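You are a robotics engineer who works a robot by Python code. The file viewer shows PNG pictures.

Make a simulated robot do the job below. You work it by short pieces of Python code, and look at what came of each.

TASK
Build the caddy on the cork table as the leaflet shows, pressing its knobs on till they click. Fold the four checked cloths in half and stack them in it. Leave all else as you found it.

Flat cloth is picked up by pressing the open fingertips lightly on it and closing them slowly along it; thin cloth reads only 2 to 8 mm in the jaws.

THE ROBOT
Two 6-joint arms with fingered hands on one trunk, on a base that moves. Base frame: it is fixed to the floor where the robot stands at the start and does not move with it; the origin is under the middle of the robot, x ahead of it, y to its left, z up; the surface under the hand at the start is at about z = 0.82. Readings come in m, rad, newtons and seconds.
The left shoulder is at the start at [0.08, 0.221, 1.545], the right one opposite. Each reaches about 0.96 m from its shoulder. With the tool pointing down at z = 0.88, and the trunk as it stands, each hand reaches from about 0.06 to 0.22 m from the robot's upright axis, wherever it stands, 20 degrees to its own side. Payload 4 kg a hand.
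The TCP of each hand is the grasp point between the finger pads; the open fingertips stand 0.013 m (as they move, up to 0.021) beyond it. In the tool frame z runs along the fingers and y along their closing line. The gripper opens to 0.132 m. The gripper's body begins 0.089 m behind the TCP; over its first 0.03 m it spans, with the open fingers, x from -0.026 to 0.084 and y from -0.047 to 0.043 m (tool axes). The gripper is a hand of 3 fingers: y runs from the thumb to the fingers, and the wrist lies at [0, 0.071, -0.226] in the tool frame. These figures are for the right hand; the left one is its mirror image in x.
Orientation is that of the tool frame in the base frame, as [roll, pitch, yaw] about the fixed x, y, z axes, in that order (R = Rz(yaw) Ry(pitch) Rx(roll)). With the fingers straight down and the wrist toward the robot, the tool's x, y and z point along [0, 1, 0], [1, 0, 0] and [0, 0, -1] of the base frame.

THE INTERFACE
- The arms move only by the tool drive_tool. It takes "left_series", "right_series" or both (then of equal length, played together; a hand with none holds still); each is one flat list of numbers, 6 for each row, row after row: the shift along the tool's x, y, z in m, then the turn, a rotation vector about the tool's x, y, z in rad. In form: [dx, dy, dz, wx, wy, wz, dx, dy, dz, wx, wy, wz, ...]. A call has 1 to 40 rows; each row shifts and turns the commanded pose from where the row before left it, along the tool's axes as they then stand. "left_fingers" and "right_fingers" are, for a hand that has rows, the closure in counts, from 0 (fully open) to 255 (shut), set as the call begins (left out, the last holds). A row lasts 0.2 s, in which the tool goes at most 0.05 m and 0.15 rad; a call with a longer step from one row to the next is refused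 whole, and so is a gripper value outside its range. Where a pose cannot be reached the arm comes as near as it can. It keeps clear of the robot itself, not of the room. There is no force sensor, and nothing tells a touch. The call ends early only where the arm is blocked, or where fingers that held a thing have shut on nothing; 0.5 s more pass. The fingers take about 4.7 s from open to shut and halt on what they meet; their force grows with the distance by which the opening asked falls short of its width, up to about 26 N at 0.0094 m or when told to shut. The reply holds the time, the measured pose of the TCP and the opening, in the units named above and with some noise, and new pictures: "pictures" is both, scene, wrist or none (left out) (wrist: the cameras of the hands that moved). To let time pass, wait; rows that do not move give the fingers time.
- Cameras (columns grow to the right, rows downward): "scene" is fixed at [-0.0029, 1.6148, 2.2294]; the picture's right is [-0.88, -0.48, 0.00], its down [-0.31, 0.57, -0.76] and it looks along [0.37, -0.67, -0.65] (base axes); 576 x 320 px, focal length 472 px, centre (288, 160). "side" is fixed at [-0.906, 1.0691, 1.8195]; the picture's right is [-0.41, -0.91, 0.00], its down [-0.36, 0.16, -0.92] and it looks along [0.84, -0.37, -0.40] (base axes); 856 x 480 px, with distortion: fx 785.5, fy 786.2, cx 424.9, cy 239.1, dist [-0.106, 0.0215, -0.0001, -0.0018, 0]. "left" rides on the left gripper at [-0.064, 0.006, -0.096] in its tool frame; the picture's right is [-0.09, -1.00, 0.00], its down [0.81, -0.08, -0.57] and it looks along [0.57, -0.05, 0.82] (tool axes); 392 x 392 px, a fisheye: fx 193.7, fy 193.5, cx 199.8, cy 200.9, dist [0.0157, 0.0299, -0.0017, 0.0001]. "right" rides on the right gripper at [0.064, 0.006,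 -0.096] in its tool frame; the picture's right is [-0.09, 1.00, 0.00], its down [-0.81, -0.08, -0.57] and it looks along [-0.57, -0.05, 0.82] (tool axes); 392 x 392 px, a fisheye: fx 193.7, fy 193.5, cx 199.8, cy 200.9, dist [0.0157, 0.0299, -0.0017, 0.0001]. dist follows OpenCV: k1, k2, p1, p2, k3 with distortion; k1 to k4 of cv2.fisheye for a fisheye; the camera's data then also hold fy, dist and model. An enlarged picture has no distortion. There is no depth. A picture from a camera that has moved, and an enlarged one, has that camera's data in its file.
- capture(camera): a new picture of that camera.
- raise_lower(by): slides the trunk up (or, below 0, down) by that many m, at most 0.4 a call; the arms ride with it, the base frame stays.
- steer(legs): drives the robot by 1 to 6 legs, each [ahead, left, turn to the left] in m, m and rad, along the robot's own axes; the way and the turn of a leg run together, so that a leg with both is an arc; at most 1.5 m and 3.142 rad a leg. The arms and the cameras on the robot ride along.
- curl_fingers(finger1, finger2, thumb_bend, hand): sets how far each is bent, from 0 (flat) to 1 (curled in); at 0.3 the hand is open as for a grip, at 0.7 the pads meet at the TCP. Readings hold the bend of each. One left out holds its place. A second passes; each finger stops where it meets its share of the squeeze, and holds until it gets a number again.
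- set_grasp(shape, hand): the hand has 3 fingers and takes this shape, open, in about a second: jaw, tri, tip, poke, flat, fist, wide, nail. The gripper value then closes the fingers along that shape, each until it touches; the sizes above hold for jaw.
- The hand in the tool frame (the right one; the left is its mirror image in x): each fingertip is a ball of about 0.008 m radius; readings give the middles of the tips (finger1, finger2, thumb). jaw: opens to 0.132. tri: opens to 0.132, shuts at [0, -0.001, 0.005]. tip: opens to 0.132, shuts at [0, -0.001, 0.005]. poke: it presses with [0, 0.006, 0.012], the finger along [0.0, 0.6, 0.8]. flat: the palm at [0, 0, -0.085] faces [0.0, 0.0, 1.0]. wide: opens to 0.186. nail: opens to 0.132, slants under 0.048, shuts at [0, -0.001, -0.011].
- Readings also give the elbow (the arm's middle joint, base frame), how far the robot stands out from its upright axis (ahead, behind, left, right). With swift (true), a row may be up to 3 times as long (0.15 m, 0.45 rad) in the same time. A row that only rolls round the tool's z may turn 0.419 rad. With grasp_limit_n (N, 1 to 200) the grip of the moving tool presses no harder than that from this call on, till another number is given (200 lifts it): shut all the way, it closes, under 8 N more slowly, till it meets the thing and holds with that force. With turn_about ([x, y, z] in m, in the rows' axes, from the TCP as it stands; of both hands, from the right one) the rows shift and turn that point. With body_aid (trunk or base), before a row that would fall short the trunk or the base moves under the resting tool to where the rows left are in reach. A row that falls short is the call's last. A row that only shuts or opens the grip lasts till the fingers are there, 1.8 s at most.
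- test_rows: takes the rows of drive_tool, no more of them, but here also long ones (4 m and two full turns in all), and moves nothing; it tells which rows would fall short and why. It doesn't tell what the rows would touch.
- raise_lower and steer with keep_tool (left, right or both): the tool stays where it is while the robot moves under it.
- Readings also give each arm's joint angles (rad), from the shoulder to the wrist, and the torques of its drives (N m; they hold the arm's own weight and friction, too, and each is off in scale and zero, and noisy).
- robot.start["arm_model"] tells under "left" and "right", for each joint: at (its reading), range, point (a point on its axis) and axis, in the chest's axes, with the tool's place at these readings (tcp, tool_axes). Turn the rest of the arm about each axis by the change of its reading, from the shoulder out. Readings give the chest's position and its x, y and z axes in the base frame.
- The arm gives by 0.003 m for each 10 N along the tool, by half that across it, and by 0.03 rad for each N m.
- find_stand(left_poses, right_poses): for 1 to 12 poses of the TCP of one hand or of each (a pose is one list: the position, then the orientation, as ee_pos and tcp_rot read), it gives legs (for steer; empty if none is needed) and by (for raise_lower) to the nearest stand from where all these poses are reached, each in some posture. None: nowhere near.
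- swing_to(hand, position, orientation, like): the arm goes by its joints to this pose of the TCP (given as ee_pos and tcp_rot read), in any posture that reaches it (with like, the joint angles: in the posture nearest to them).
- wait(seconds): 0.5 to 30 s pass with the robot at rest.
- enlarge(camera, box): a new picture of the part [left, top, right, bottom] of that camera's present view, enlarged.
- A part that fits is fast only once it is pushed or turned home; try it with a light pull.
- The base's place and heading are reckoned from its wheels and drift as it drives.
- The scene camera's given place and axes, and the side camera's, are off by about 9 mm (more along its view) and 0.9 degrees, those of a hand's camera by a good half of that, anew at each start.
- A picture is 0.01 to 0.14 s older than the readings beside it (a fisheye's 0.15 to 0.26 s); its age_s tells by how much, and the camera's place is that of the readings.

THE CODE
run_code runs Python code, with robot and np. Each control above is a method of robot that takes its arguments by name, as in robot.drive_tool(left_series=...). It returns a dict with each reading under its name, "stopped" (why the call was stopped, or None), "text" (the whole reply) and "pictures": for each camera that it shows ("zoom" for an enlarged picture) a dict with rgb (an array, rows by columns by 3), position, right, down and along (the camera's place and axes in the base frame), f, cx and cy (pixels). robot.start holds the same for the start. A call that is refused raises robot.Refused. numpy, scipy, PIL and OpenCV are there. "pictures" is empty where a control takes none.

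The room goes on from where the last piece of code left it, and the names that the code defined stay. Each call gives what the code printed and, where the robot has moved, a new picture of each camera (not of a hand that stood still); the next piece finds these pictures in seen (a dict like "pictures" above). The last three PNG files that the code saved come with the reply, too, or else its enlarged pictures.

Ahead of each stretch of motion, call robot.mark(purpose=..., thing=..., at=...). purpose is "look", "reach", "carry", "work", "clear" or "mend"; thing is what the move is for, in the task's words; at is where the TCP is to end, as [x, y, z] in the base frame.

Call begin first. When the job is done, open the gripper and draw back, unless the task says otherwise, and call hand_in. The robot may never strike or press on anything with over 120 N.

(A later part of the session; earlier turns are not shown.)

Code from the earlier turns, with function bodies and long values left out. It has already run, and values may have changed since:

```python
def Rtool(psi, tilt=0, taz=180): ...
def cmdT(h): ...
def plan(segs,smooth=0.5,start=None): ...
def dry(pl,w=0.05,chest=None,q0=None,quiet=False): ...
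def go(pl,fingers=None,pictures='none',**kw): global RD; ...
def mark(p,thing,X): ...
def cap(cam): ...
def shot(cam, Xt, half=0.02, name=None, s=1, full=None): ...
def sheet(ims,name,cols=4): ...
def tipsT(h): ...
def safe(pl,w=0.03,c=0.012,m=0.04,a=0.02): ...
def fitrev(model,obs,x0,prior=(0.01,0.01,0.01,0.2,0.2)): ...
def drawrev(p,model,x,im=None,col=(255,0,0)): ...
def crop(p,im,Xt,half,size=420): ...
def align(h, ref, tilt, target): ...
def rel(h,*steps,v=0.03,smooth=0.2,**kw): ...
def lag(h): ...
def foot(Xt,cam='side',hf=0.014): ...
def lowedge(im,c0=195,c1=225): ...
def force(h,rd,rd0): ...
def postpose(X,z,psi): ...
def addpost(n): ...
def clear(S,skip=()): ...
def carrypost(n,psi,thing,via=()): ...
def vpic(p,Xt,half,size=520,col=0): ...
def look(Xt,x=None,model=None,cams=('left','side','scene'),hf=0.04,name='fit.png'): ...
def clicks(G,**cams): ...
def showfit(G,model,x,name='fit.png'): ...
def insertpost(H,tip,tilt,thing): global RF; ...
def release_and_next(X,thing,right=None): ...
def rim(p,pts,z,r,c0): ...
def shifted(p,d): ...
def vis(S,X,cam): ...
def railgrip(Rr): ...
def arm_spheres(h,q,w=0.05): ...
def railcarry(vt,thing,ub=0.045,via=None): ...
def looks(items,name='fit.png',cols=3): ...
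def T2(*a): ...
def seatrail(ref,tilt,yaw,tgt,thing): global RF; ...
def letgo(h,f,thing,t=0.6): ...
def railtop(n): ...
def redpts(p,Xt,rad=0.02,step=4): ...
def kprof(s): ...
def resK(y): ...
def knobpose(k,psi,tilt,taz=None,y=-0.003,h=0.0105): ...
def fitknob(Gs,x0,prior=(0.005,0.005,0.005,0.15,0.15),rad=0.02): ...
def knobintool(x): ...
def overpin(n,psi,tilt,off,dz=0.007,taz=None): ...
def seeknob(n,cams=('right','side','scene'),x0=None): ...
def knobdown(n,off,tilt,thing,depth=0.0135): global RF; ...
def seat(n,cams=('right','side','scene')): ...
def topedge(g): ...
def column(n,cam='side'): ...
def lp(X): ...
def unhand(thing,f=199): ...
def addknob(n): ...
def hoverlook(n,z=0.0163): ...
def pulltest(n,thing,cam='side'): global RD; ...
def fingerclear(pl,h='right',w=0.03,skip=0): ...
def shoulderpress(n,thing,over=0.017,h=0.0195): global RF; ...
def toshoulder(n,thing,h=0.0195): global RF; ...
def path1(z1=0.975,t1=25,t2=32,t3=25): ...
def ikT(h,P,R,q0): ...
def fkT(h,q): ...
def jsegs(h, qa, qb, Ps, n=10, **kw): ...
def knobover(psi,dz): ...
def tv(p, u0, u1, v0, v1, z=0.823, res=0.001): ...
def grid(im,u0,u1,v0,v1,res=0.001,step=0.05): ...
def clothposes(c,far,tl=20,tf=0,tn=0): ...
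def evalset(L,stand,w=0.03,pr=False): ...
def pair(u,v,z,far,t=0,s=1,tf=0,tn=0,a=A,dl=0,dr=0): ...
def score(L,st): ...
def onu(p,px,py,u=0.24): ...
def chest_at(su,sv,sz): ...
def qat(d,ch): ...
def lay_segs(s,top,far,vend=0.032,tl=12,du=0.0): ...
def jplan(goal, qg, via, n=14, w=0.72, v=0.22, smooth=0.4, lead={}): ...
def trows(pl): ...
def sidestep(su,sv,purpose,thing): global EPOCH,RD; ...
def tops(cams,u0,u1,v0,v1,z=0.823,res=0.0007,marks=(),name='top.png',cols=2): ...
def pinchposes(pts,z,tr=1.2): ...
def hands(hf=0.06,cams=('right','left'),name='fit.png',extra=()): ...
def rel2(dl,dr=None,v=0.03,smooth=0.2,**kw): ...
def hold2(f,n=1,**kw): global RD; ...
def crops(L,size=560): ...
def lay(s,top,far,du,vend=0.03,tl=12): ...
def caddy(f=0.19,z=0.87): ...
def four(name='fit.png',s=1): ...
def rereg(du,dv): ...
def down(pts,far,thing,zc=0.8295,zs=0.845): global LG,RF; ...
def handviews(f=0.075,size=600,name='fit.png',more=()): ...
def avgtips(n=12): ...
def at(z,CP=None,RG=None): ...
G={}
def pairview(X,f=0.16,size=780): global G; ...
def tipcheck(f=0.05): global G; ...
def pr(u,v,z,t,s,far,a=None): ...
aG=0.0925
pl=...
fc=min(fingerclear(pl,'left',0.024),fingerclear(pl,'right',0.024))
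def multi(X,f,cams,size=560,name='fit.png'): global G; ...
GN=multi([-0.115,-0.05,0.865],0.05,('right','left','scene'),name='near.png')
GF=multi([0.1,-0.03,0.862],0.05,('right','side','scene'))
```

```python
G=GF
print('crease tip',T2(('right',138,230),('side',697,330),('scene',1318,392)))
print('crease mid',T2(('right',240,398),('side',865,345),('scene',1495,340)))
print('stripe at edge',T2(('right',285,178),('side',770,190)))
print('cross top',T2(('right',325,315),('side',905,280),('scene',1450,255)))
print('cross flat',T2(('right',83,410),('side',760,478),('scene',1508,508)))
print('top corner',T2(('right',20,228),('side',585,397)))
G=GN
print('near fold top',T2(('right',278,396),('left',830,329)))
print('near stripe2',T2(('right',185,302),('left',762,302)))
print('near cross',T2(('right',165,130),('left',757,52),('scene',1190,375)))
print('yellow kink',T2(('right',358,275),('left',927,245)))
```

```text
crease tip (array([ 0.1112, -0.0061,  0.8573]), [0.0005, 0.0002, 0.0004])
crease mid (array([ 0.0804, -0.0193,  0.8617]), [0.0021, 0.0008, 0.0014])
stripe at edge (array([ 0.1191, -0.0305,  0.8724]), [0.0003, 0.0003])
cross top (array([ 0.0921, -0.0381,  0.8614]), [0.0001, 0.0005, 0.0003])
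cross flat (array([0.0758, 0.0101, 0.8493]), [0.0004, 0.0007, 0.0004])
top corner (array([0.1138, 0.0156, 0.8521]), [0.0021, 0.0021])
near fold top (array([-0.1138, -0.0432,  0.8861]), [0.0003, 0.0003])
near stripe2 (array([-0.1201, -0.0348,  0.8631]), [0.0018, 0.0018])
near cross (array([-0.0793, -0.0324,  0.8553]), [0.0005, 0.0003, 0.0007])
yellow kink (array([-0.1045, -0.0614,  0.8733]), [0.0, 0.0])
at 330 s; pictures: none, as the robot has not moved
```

```python
def hp(h,u,v,z,t,s=1): return (np.array([u,v,z])-lag(h)*[1,1,1],Rtool(90 if h=='left' else -90,t,90*s))
SG=[dict(left=hp('left',-0.078,-0.004,0.895,10),right=hp('right',0.102,0.012,0.895,3),t=0.9),
    dict(left=hp('left',-0.072,-0.008,0.866,10),right=hp('right',0.102,0.012,0.8625,3),v=0.05),
    dict(left=hp('left',-0.074,-0.046,0.864,27),right=hp('right',0.102,-0.047,0.8625,27),v=0.04,w=0.4),
    dict(left=hp('left',-0.124,-0.050,0.864,29),right=hp('right',0.102,-0.047,0.875,27),v=0.04),
    dict(left=hp('left',-0.124,-0.046,0.89,25),right=hp('right',0.1,-0.042,0.895,23),v=0.05),
    dict(left=hp('left',-0.11,0.0,0.945,10),right=hp('right',0.095,-0.005,0.945,5),v=0.1)]
pl=plan(SG,0.25); dry(pl,0.0); fingerclear(pl,'left',0.0); fingerclear(pl,'right',0.0); trows(pl)
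```

```text
left rows 29 margin (0.7, 'j', 6, 0) clear (0.033, 'postH3', 18, 22) err 0 dq 0.1 end [-0.57 -0.05  1.85  0.73 -1.31  2.13]
right rows 29 margin (0.38, 'j', 6, 29) clear (0.037, 'postH2', 19, 9) err 0 dq 0.09 end [-0.16  0.37  1.37  0.6  -1.62  1.8 ]
between arms (0.023, 20, 50, 0)
fingers to caddy (0.002, 'railR', 19)
fingers to caddy (0.004, 'railL', 8)
every row is in reach
left fingertips at the last pose, as now bent (base frame): [[0.444, 0.506, 0.937], [0.422, 0.497, 0.937], [0.447, 0.466, 0.945]]
right fingertips at the last pose, as now bent (base frame): [[0.65, 0.544, 0.942], [0.628, 0.534, 0.942], [0.624, 0.575, 0.94]]
at 330 s; pictures: scene, side
```

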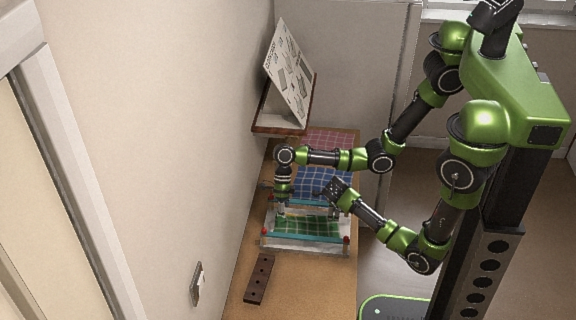

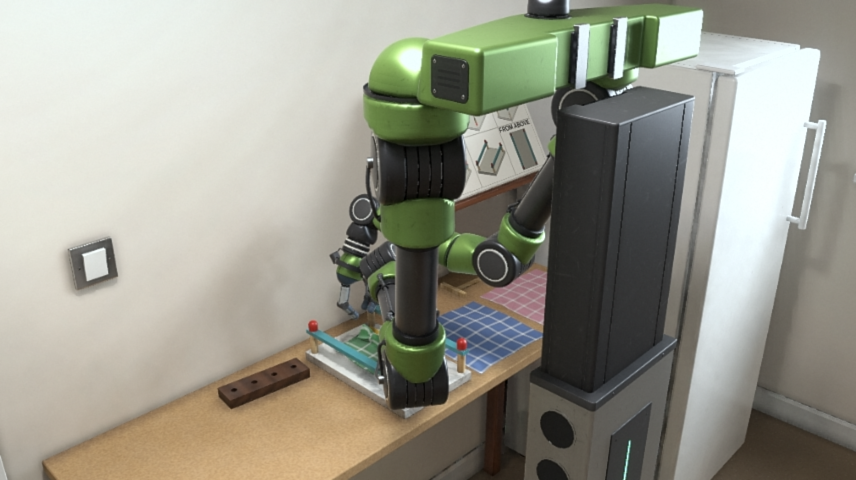

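```python
SG=[dict(left=hp('left',-0.078,-0.004,0.895,10),right=hp('right',0.102,0.009,0.895,3),t=0.9),
    dict(left=hp('left',-0.072,-0.008,0.866,10),right=hp('right',0.102,0.010,0.8625,3),v=0.05),
    dict(left=hp('left',-0.074,-0.045,0.864,29),right=hp('right',0.102,-0.046,0.8625,28),v=0.04,w=0.4)]
pl=plan(SG,0.25); fc=min(fingerclear(pl,'left',0.0),fingerclear(pl,'right',0.0))
if fc>0.003 and safe(pl,0.0):
    mark('work','green cloth (smooth the fold)',pl['right'][-1][0]); go(pl,fingers={'left':255,'right':255},grasp_limit_n=5)
    print({h:np.round(tipsT(h),4).tolist() for h in('left','right')})
    sheet(crops((('right',[0.1,-0.03,0.86],0.07),('left',[-0.085,-0.03,0.86],0.07),('side',[0.1,-0.03,0.86],0.07),('scene',[0,0,0.87],0.17)),640),'fit.png',2)
```

```text
fingers to caddy (0.006, 'railR', 17)
fingers to caddy (0.006, 'railL', 9)
left rows 17 margin (0.7, 'j', 6, 0) clear (0.04, 'railL', 18, 17) err 0 dq 0.06 end [-0.48  0.03  1.38  1.24 -1.07  1.6 ]
right rows 17 margin (0.39, 'j', 6, 0) clear (0.037, 'postH2', 19, 12) err 0 dq 0.06 end [-0.26  0.45  1.02  0.2  -1.42  1.8 ]
between arms (0.023, 20, 50, 0)
left T [-0.0737 -0.0441  0.8641] off cmd mm [ 0.3  1.3 -0.6] deg [ 0.09 -0.17  0.06] w 0.0 tq [0.51, 8.97, -0.49, 6.2, 0.8, 0.05, 0.08]
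right T [ 0.1018 -0.0455  0.8626] off cmd mm [ 0.9  0.4 -0.4] deg [0.18 0.34 0.14] w 0.0 tq [-1.09, 17.38, -0.37, 5.36, -0.18, 0.16, 0.13]
{'left': [[-0.0619, -0.0432, 0.8581], [-0.0859, -0.0417, 0.8576], [-0.0737, -0.0494, 0.862]], 'right': [[0.1136, -0.0505, 0.8596], [0.0898, -0.0508, 0.8598], [0.1017, -0.0425, 0.8578]]}
at 336 s; pictures: scene, right, left, side, fit.png
```

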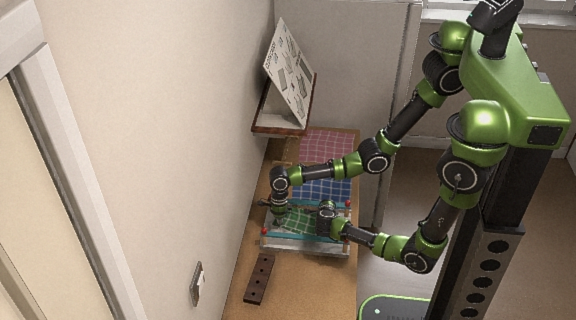

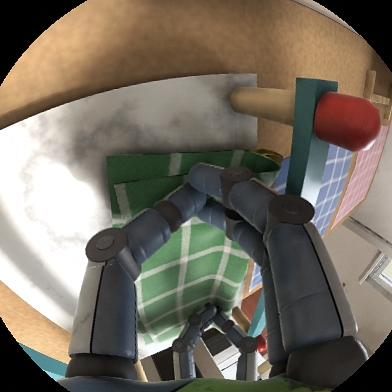

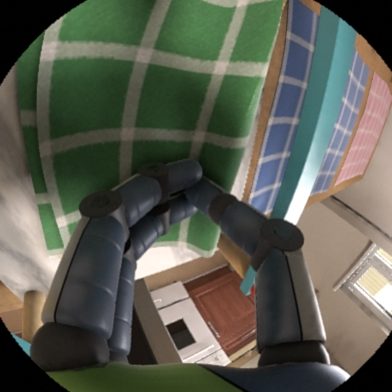

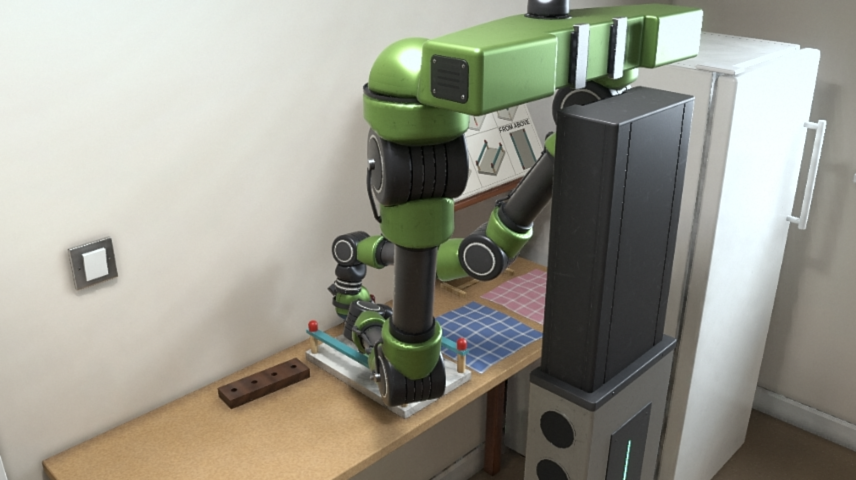

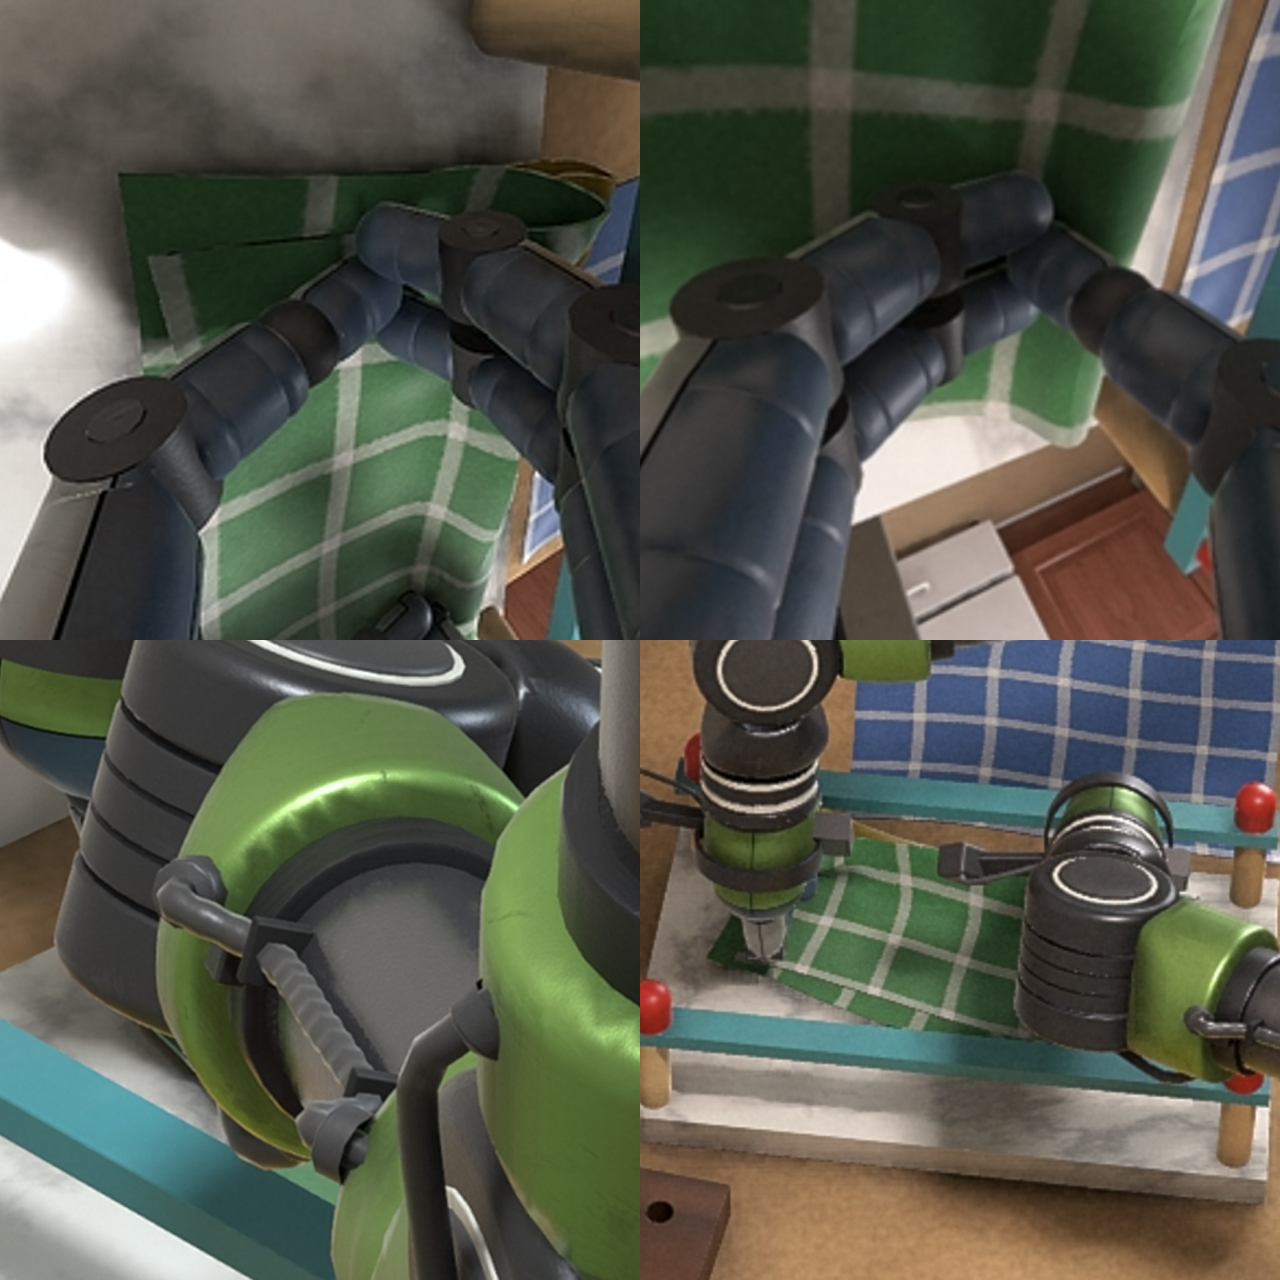

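```python
tops(('right','left','scene'),-0.19,0.19,-0.15,0.11,z=0.849,res=0.0005,cols=3,marks=list(tipsT('left'))+list(tipsT('right')))
```

```text
at 339 s; pictures: top.png
```

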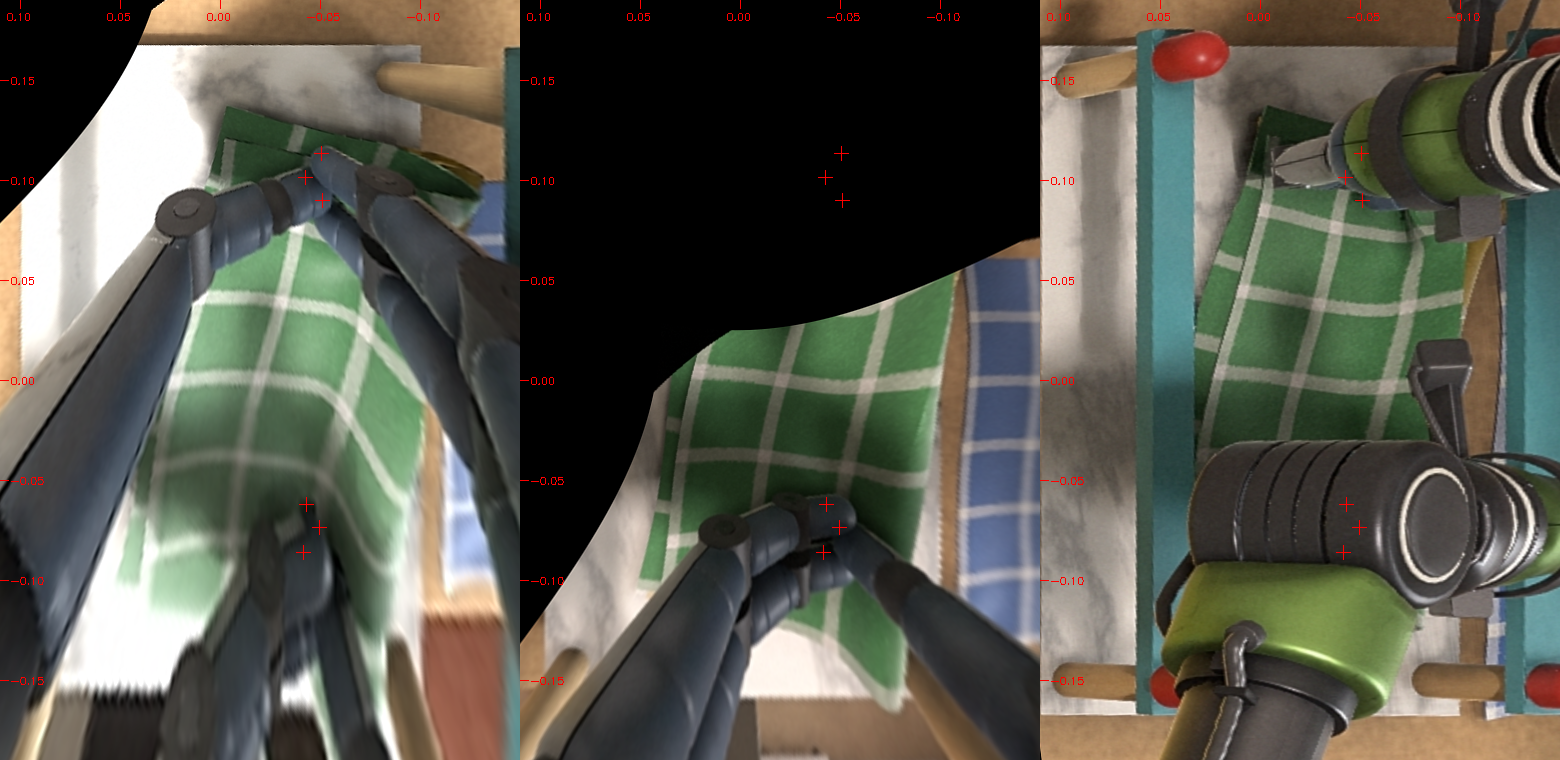

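```python
SG=[dict(left=hp('left',-0.074,-0.030,0.8635,22),right=hp('right',0.102,0.012,0.862,1),v=0.035,w=0.35)]
pl=plan(SG,0.25); fc=min(fingerclear(pl,'left',0.0),fingerclear(pl,'right',0.0))
if fc>0.003 and safe(pl,0.0):
    mark('mend','green and yellow cloths',pl['right'][-1][0]); go(pl)
    print({h:np.round(tipsT(h),4).tolist() for h in('left','right')})
    tops(('right','left','scene'),-0.19,0.19,-0.15,0.11,z=0.849,res=0.0005,cols=3,marks=list(tipsT('left'))+list(tipsT('right')))
    sheet(crops((('right',[0.1,-0.02,0.86],0.08),('left',[-0.085,-0.03,0.86],0.08),('side',[0.1,-0.03,0.86],0.07),('scene',[0,0,0.87],0.17)),640),'fit.png',2)
```

```text
fingers to caddy (0.006, 'railR', 0)
fingers to caddy (0.005, 'railL', 10)
left rows 10 margin (0.92, 'j', 6, 9) clear (0.04, 'railL', 18, 0) err 0 dq 0.02 end [-0.5   0.03  1.44  1.07 -1.09  1.73]
right rows 10 margin (0.59, 'j', 6, 0) clear (0.038, 'postH2', 19, 0) err 0 dq 0.06 end [-0.16  0.41  1.05  0.68 -1.39  1.63]
between arms (0.038, 22, 21, 0)
left T [-0.0743 -0.0306  0.8633] off cmd mm [ 0.   0.7 -0.8] deg [0.02 0.   0.06] w 0.0 tq [0.25, 8.67, -0.43, 6.74, 0.75, -0.04, 0.1]
right T [0.102 0.011 0.862] off cmd mm [ 0.9 -0.6 -0.4] deg [0.11 0.17 0.37] w 0.0 tq [-1.52, 16.92, -0.28, 5.61, 0.47, 0.2, 0.15]
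{'left': [[-0.0625, -0.029, 0.8574], [-0.0865, -0.0274, 0.8572], [-0.0743, -0.0356, 0.8606]], 'right': [[0.1138, 0.008, 0.8571], [0.09, 0.0076, 0.8571], [0.102, 0.0159, 0.8591]]}
at 342 s; pictures: scene, right, left, side, top.png, fit.png
```

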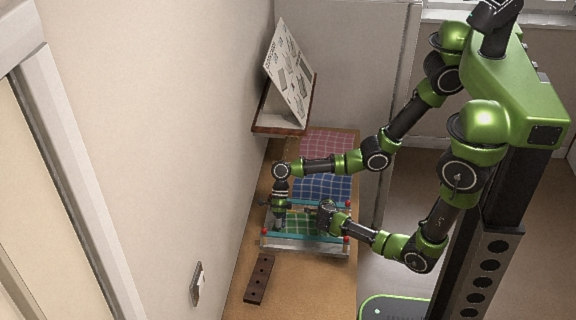

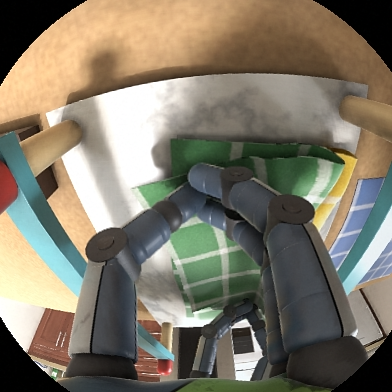

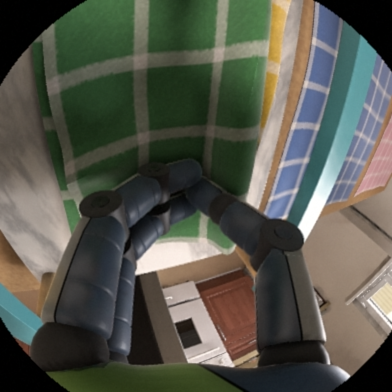

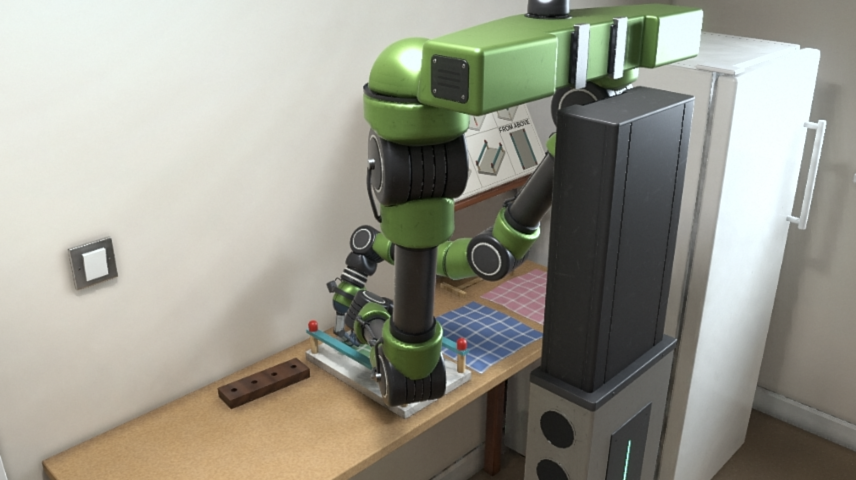

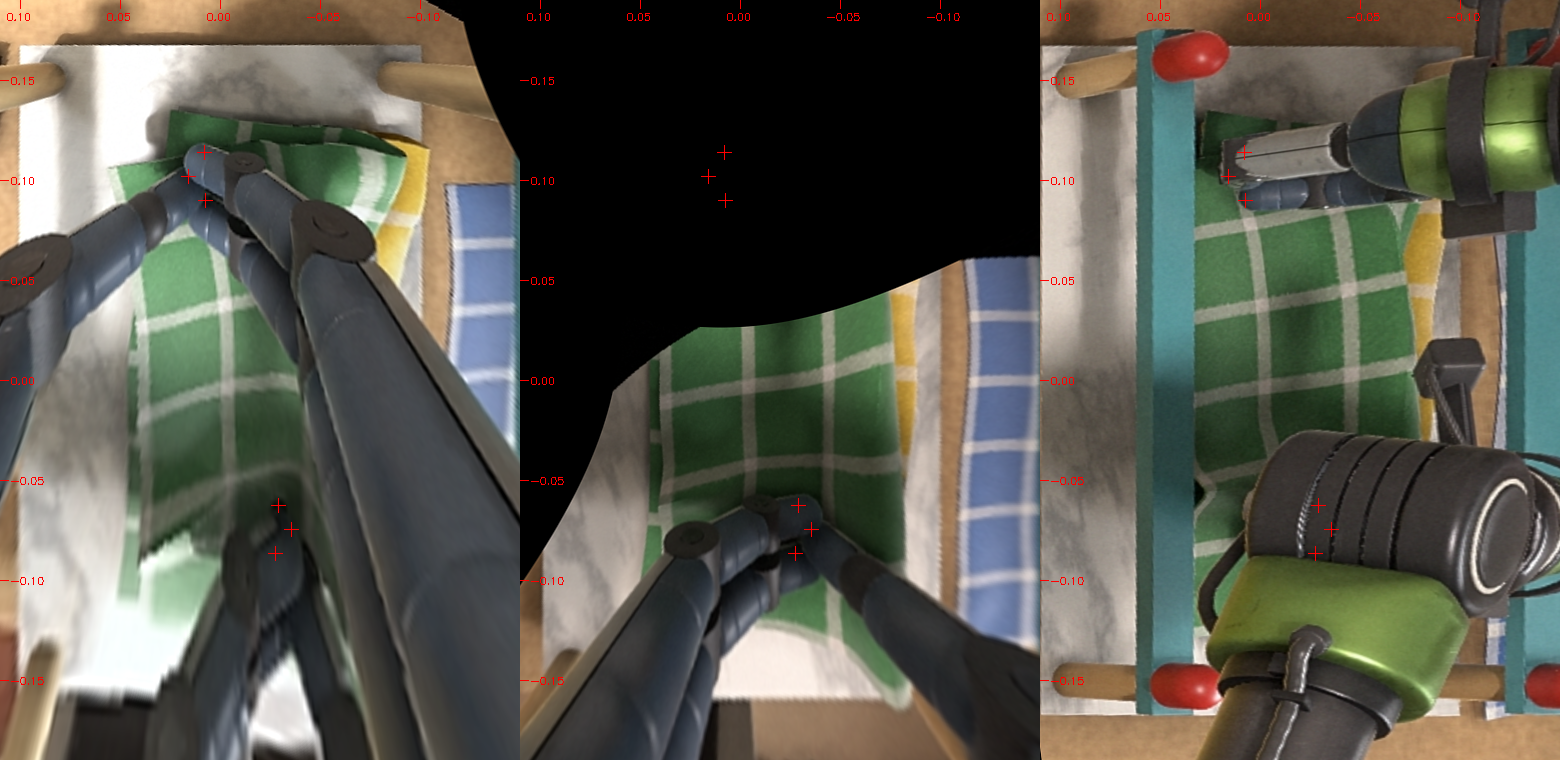

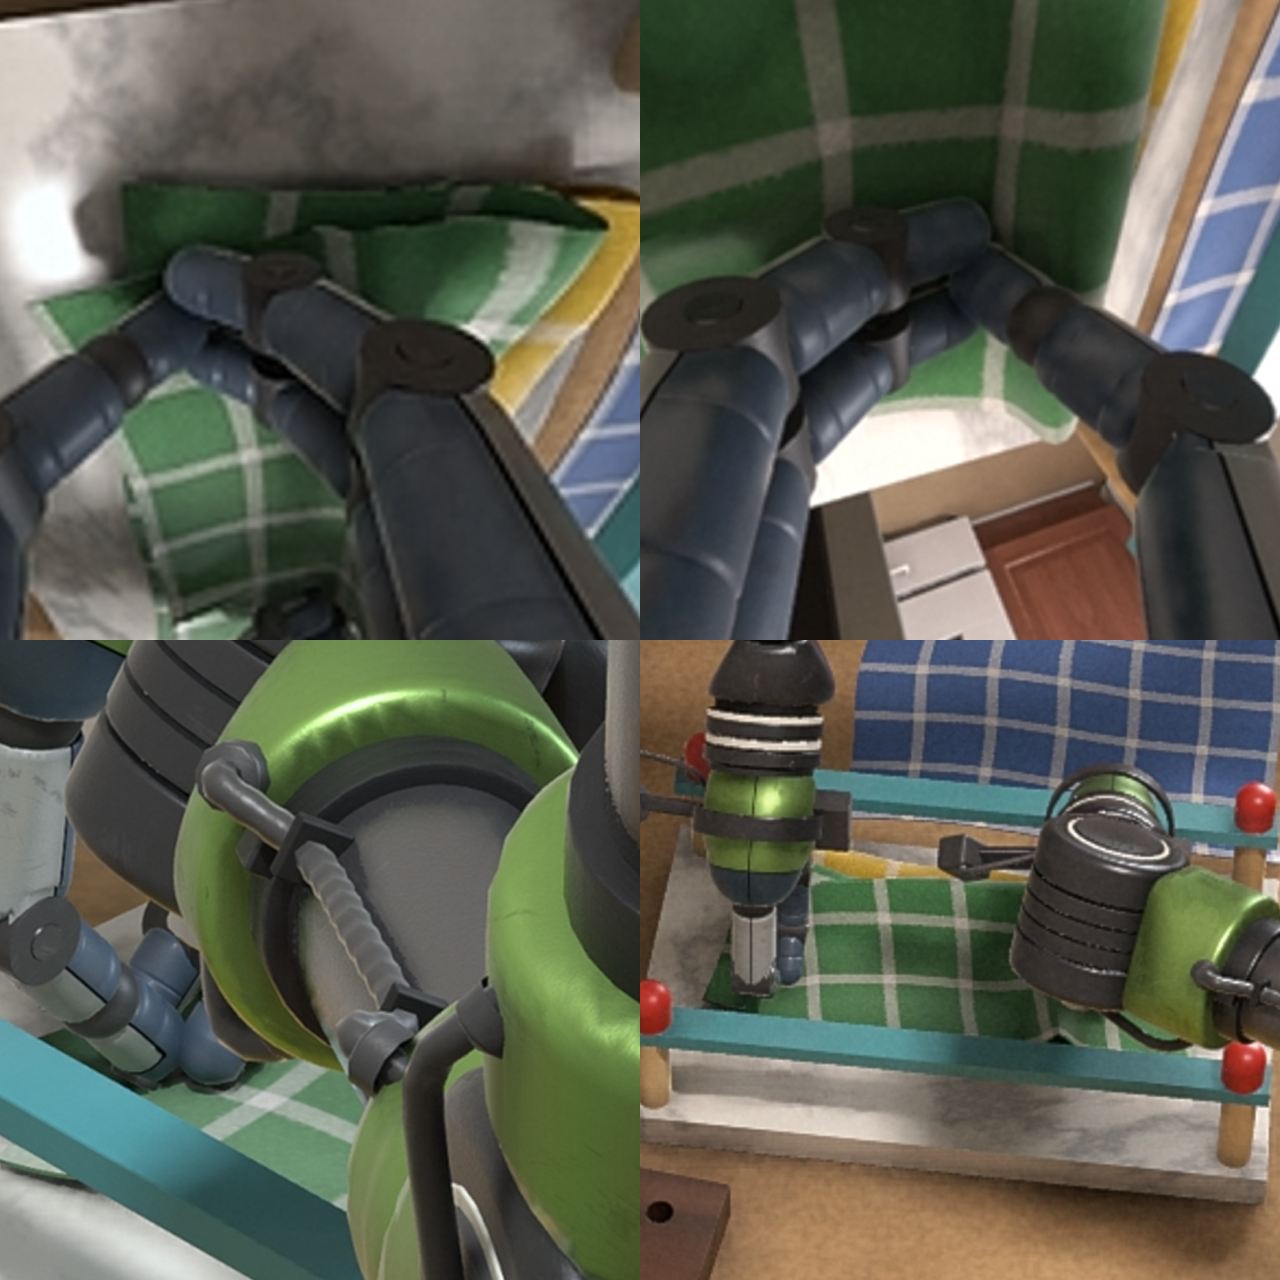

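```python
def far_view(prev=None):
    g=shot('right',np.array([0.105,-0.02,0.85]),0.16,s=2) ; im=grid(tv(cap('right'),0.0,0.17,-0.13,0.09,0.849,0.0003),0.0,0.17,-0.13,0.09,0.0003,0.02)
    sheet(([prev] if prev is not None else [])+[im],'top.png',2); return im
V0=far_view()
mark('mend','green cloth',np.array([0.102,-0.001,0.8635]))
go(plan([dict(right=hp('right',0.102,0.011,0.8635,1),t=0.2),dict(right=hp('right',0.1035,-0.002,0.8635,1),v=0.025)],0.15)); print(np.round(tipsT('right'),4).tolist())
V1=far_view(V0)
```

```text
right T [ 0.1033 -0.001   0.8638] off cmd mm [ 0.7  0.4 -0.1] deg [0.22 0.17 0.37] w 0.0 tq [-0.76, 17.29, -0.2, 5.63, 0.35, 0.19, 0.06]
[[0.1151, -0.004, 0.8589], [0.0913, -0.0045, 0.8589], [0.1032, 0.0038, 0.8609]]
at 344 s; pictures: scene, right, side, top.png
```

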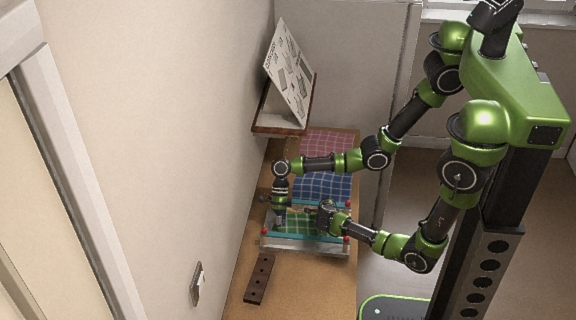

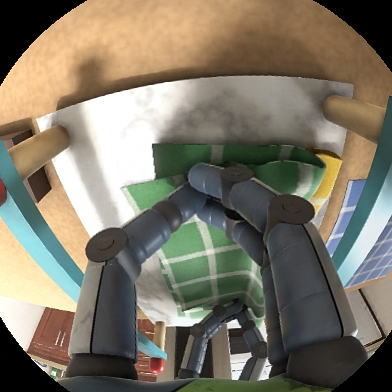

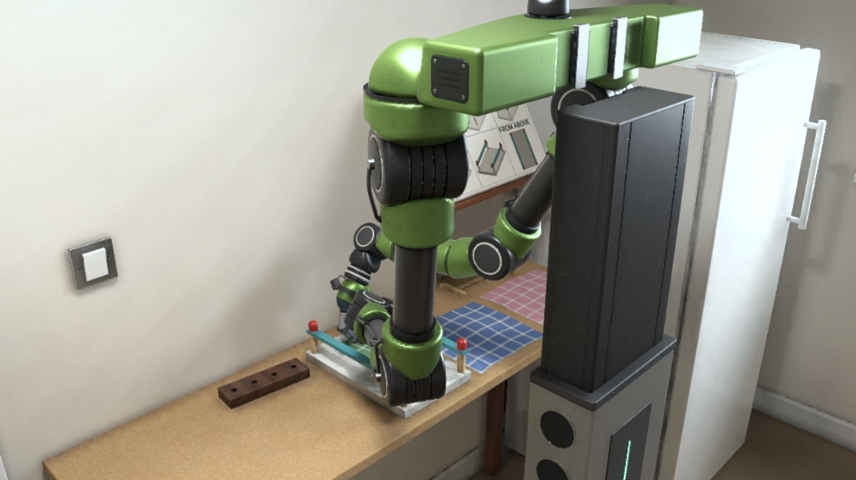

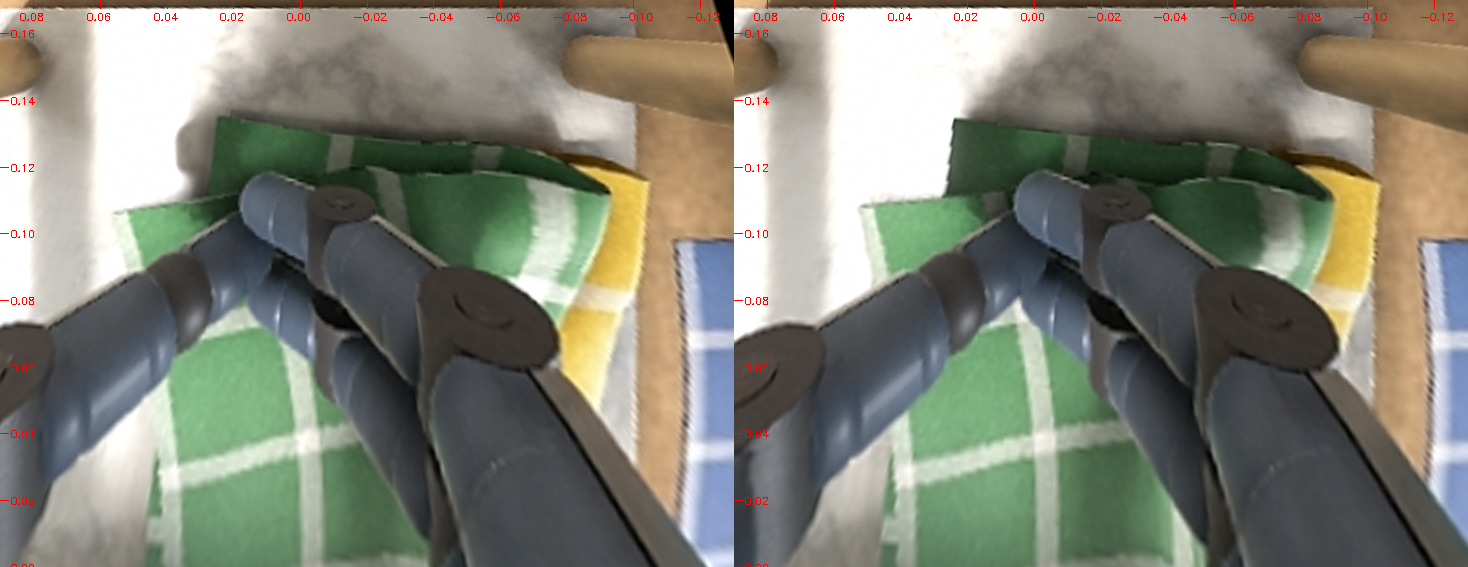

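```python
P,R=cmdT('right'); mark('mend','green cloth',P+[0.008,-0.02,-0.0008])
pl=plan([dict(right=(P+[0,0,-0.0008],R),t=0.2),dict(right=(P+[0.008,-0.02,-0.0008],Rtool(-90,4,90)),v=0.025)],0.15); fingerclear(pl,'right',0.0)
go(pl); print(np.round(tipsT('right'),4).tolist())
V2=far_view(V1)
```

```text
fingers to caddy (0.006, 'railR', 7)
right T [ 0.1117 -0.0212  0.8626] off cmd mm [ 1.1  0.2 -0.5] deg [-0.1  -0.    0.37] w 0.0 tq [-1.1, 17.21, -0.39, 5.55, 0.22, 0.17, 0.15]
[[0.1235, -0.0245, 0.8579], [0.0997, -0.0249, 0.8578], [0.1117, -0.0165, 0.8595]]
at 348 s; pictures: scene, right, side, top.png
```

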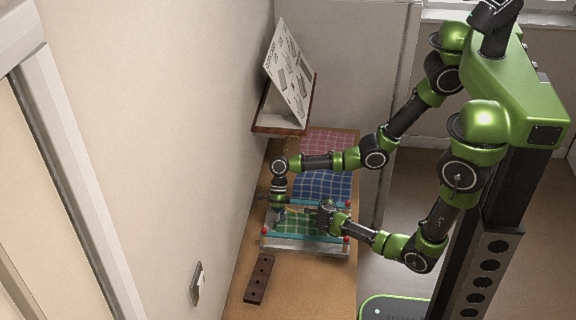

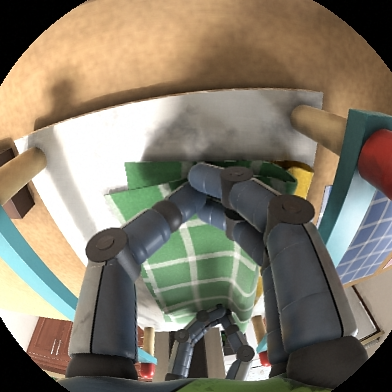

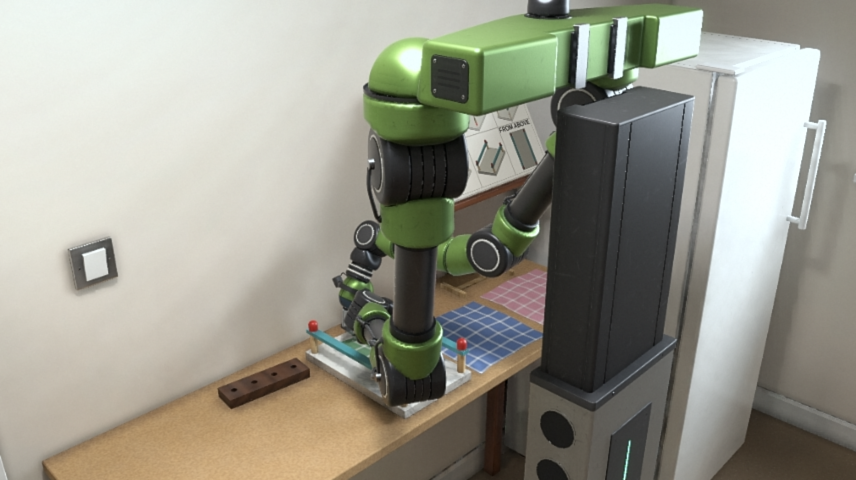

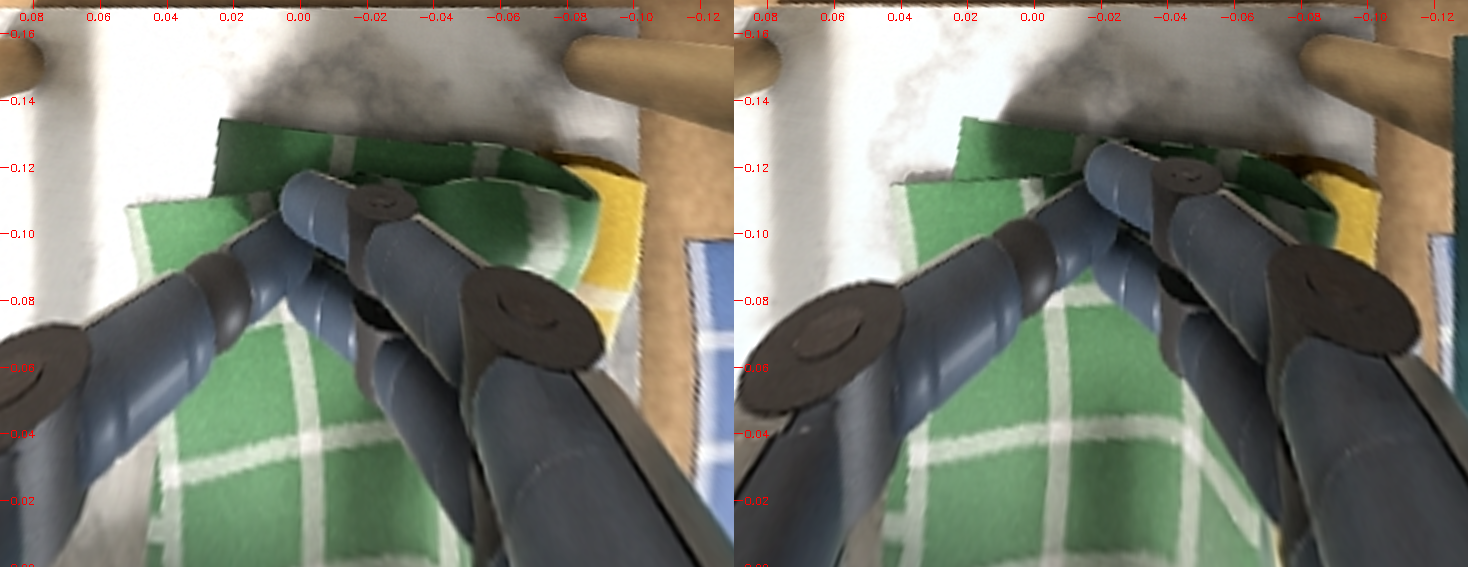

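```python
def RR(h,tv_,tu): return Rtool(0,tu,0)@Rtool(0).T@Rtool(90 if h=='left' else -90,tv_,90)
P,R=cmdT('right'); R1_=RR('right',4,9); mark('mend','green and yellow cloths',P+[0,0.016,-0.001])
pl=plan([dict(right=(P+[0,0,-0.001],R1_),t=0.4),dict(right=(P+[0.0005,0.016,-0.001],RR('right',2,9)),v=0.025)],0.15); fingerclear(pl,'right',0.0)
if safe(pl,0.0):
    go(pl); print(np.round(tipsT('right'),4).tolist()); V3=far_view(V2)
```

```text
fingers to caddy (0.005, 'postH1', 2)
right rows 6 margin (0.55, 'j', 6, 2) clear (0.025, 'wall', 22, 3) err 0 dq 0.13 end [-0.13  0.59  0.76  0.68 -1.44  1.62]
between arms (0.057, 22, 21, 0)
right T [ 0.1115 -0.0059  0.862 ] off cmd mm [ 0.4 -0.5 -0.1] deg [-0.15  0.4   0.22] w 0.0 tq [-1.44, 19.88, -0.3, 4.72, 0.47, 0.03, 0.09]
[[0.1224, -0.009, 0.8554], [0.0989, -0.0094, 0.8592], [0.111, -0.0011, 0.8591]]
at 351 s; pictures: scene, right, side, top.png
```

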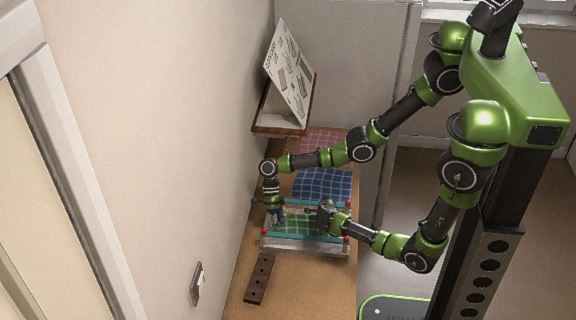

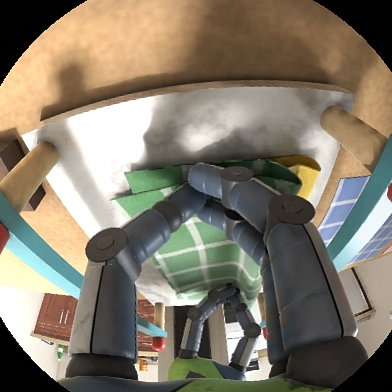

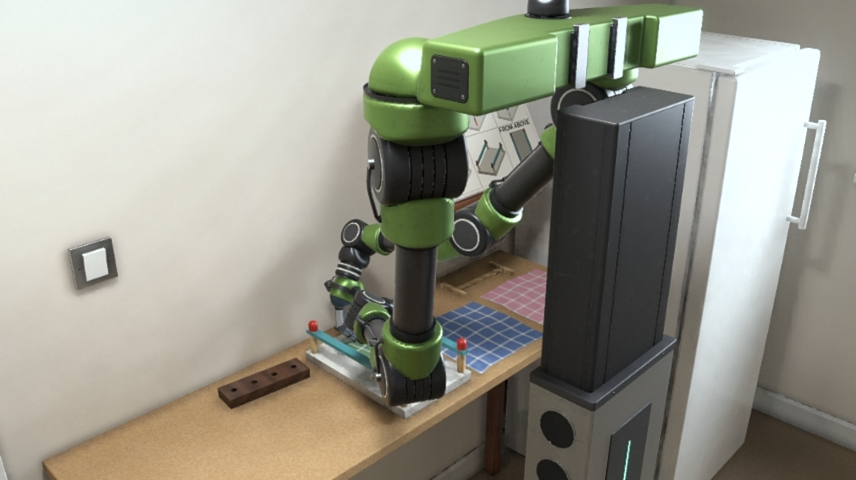

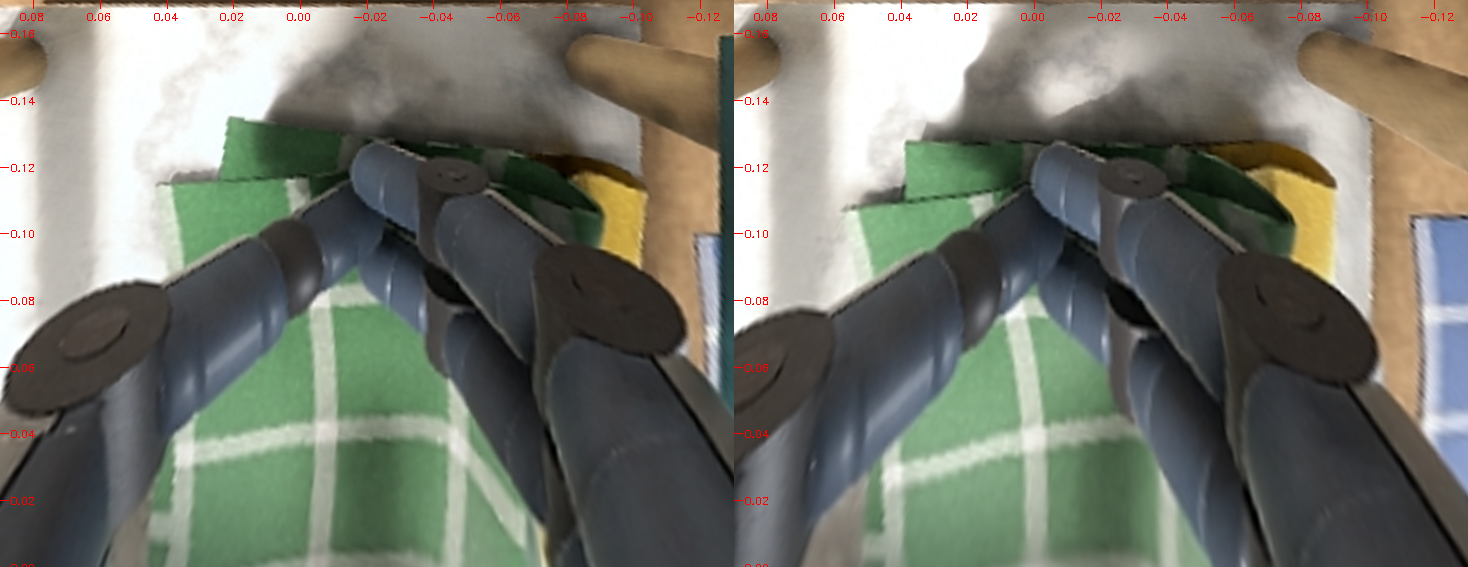

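```python
P,R=cmdT('right'); mark('mend','green and yellow cloths',P+[0,0.016,0])
pl=plan([dict(right=(P+[0.001,0.0165,-0.0002],RR('right',-2,9)),v=0.025)],0.15); fingerclear(pl,'right',0.0)
if safe(pl,0.0):
    go(pl); print(np.round(tipsT('right'),4).tolist()); V4=far_view(V3)
    tops(('right','left','scene'),-0.19,0.19,-0.13,0.13,z=0.849,res=0.0005,cols=3,name='all.png',marks=list(tipsT('left'))+list(tipsT('right')))
```

```text
fingers to caddy (0.008, 'railL', 5)
right rows 5 margin (0.56, 'j', 6, 0) clear (0.024, 'wall', 22, 2) err 0 dq 0.02 end [-0.13  0.6   0.72  0.75 -1.42  1.6 ]
between arms (0.073, 22, 21, 1)
right T [0.1123 0.0108 0.8618] off cmd mm [ 0.2 -0.3 -0.1] deg [-0.19  0.11  0.46] w 0.0 tq [-1.76, 20.02, -0.27, 4.74, 0.49, 0.17, 0.1]
[[0.1232, 0.0081, 0.855], [0.0997, 0.0076, 0.8587], [0.1119, 0.0158, 0.8592]]
at 356 s; pictures: scene, right, side, top.png, all.png
```

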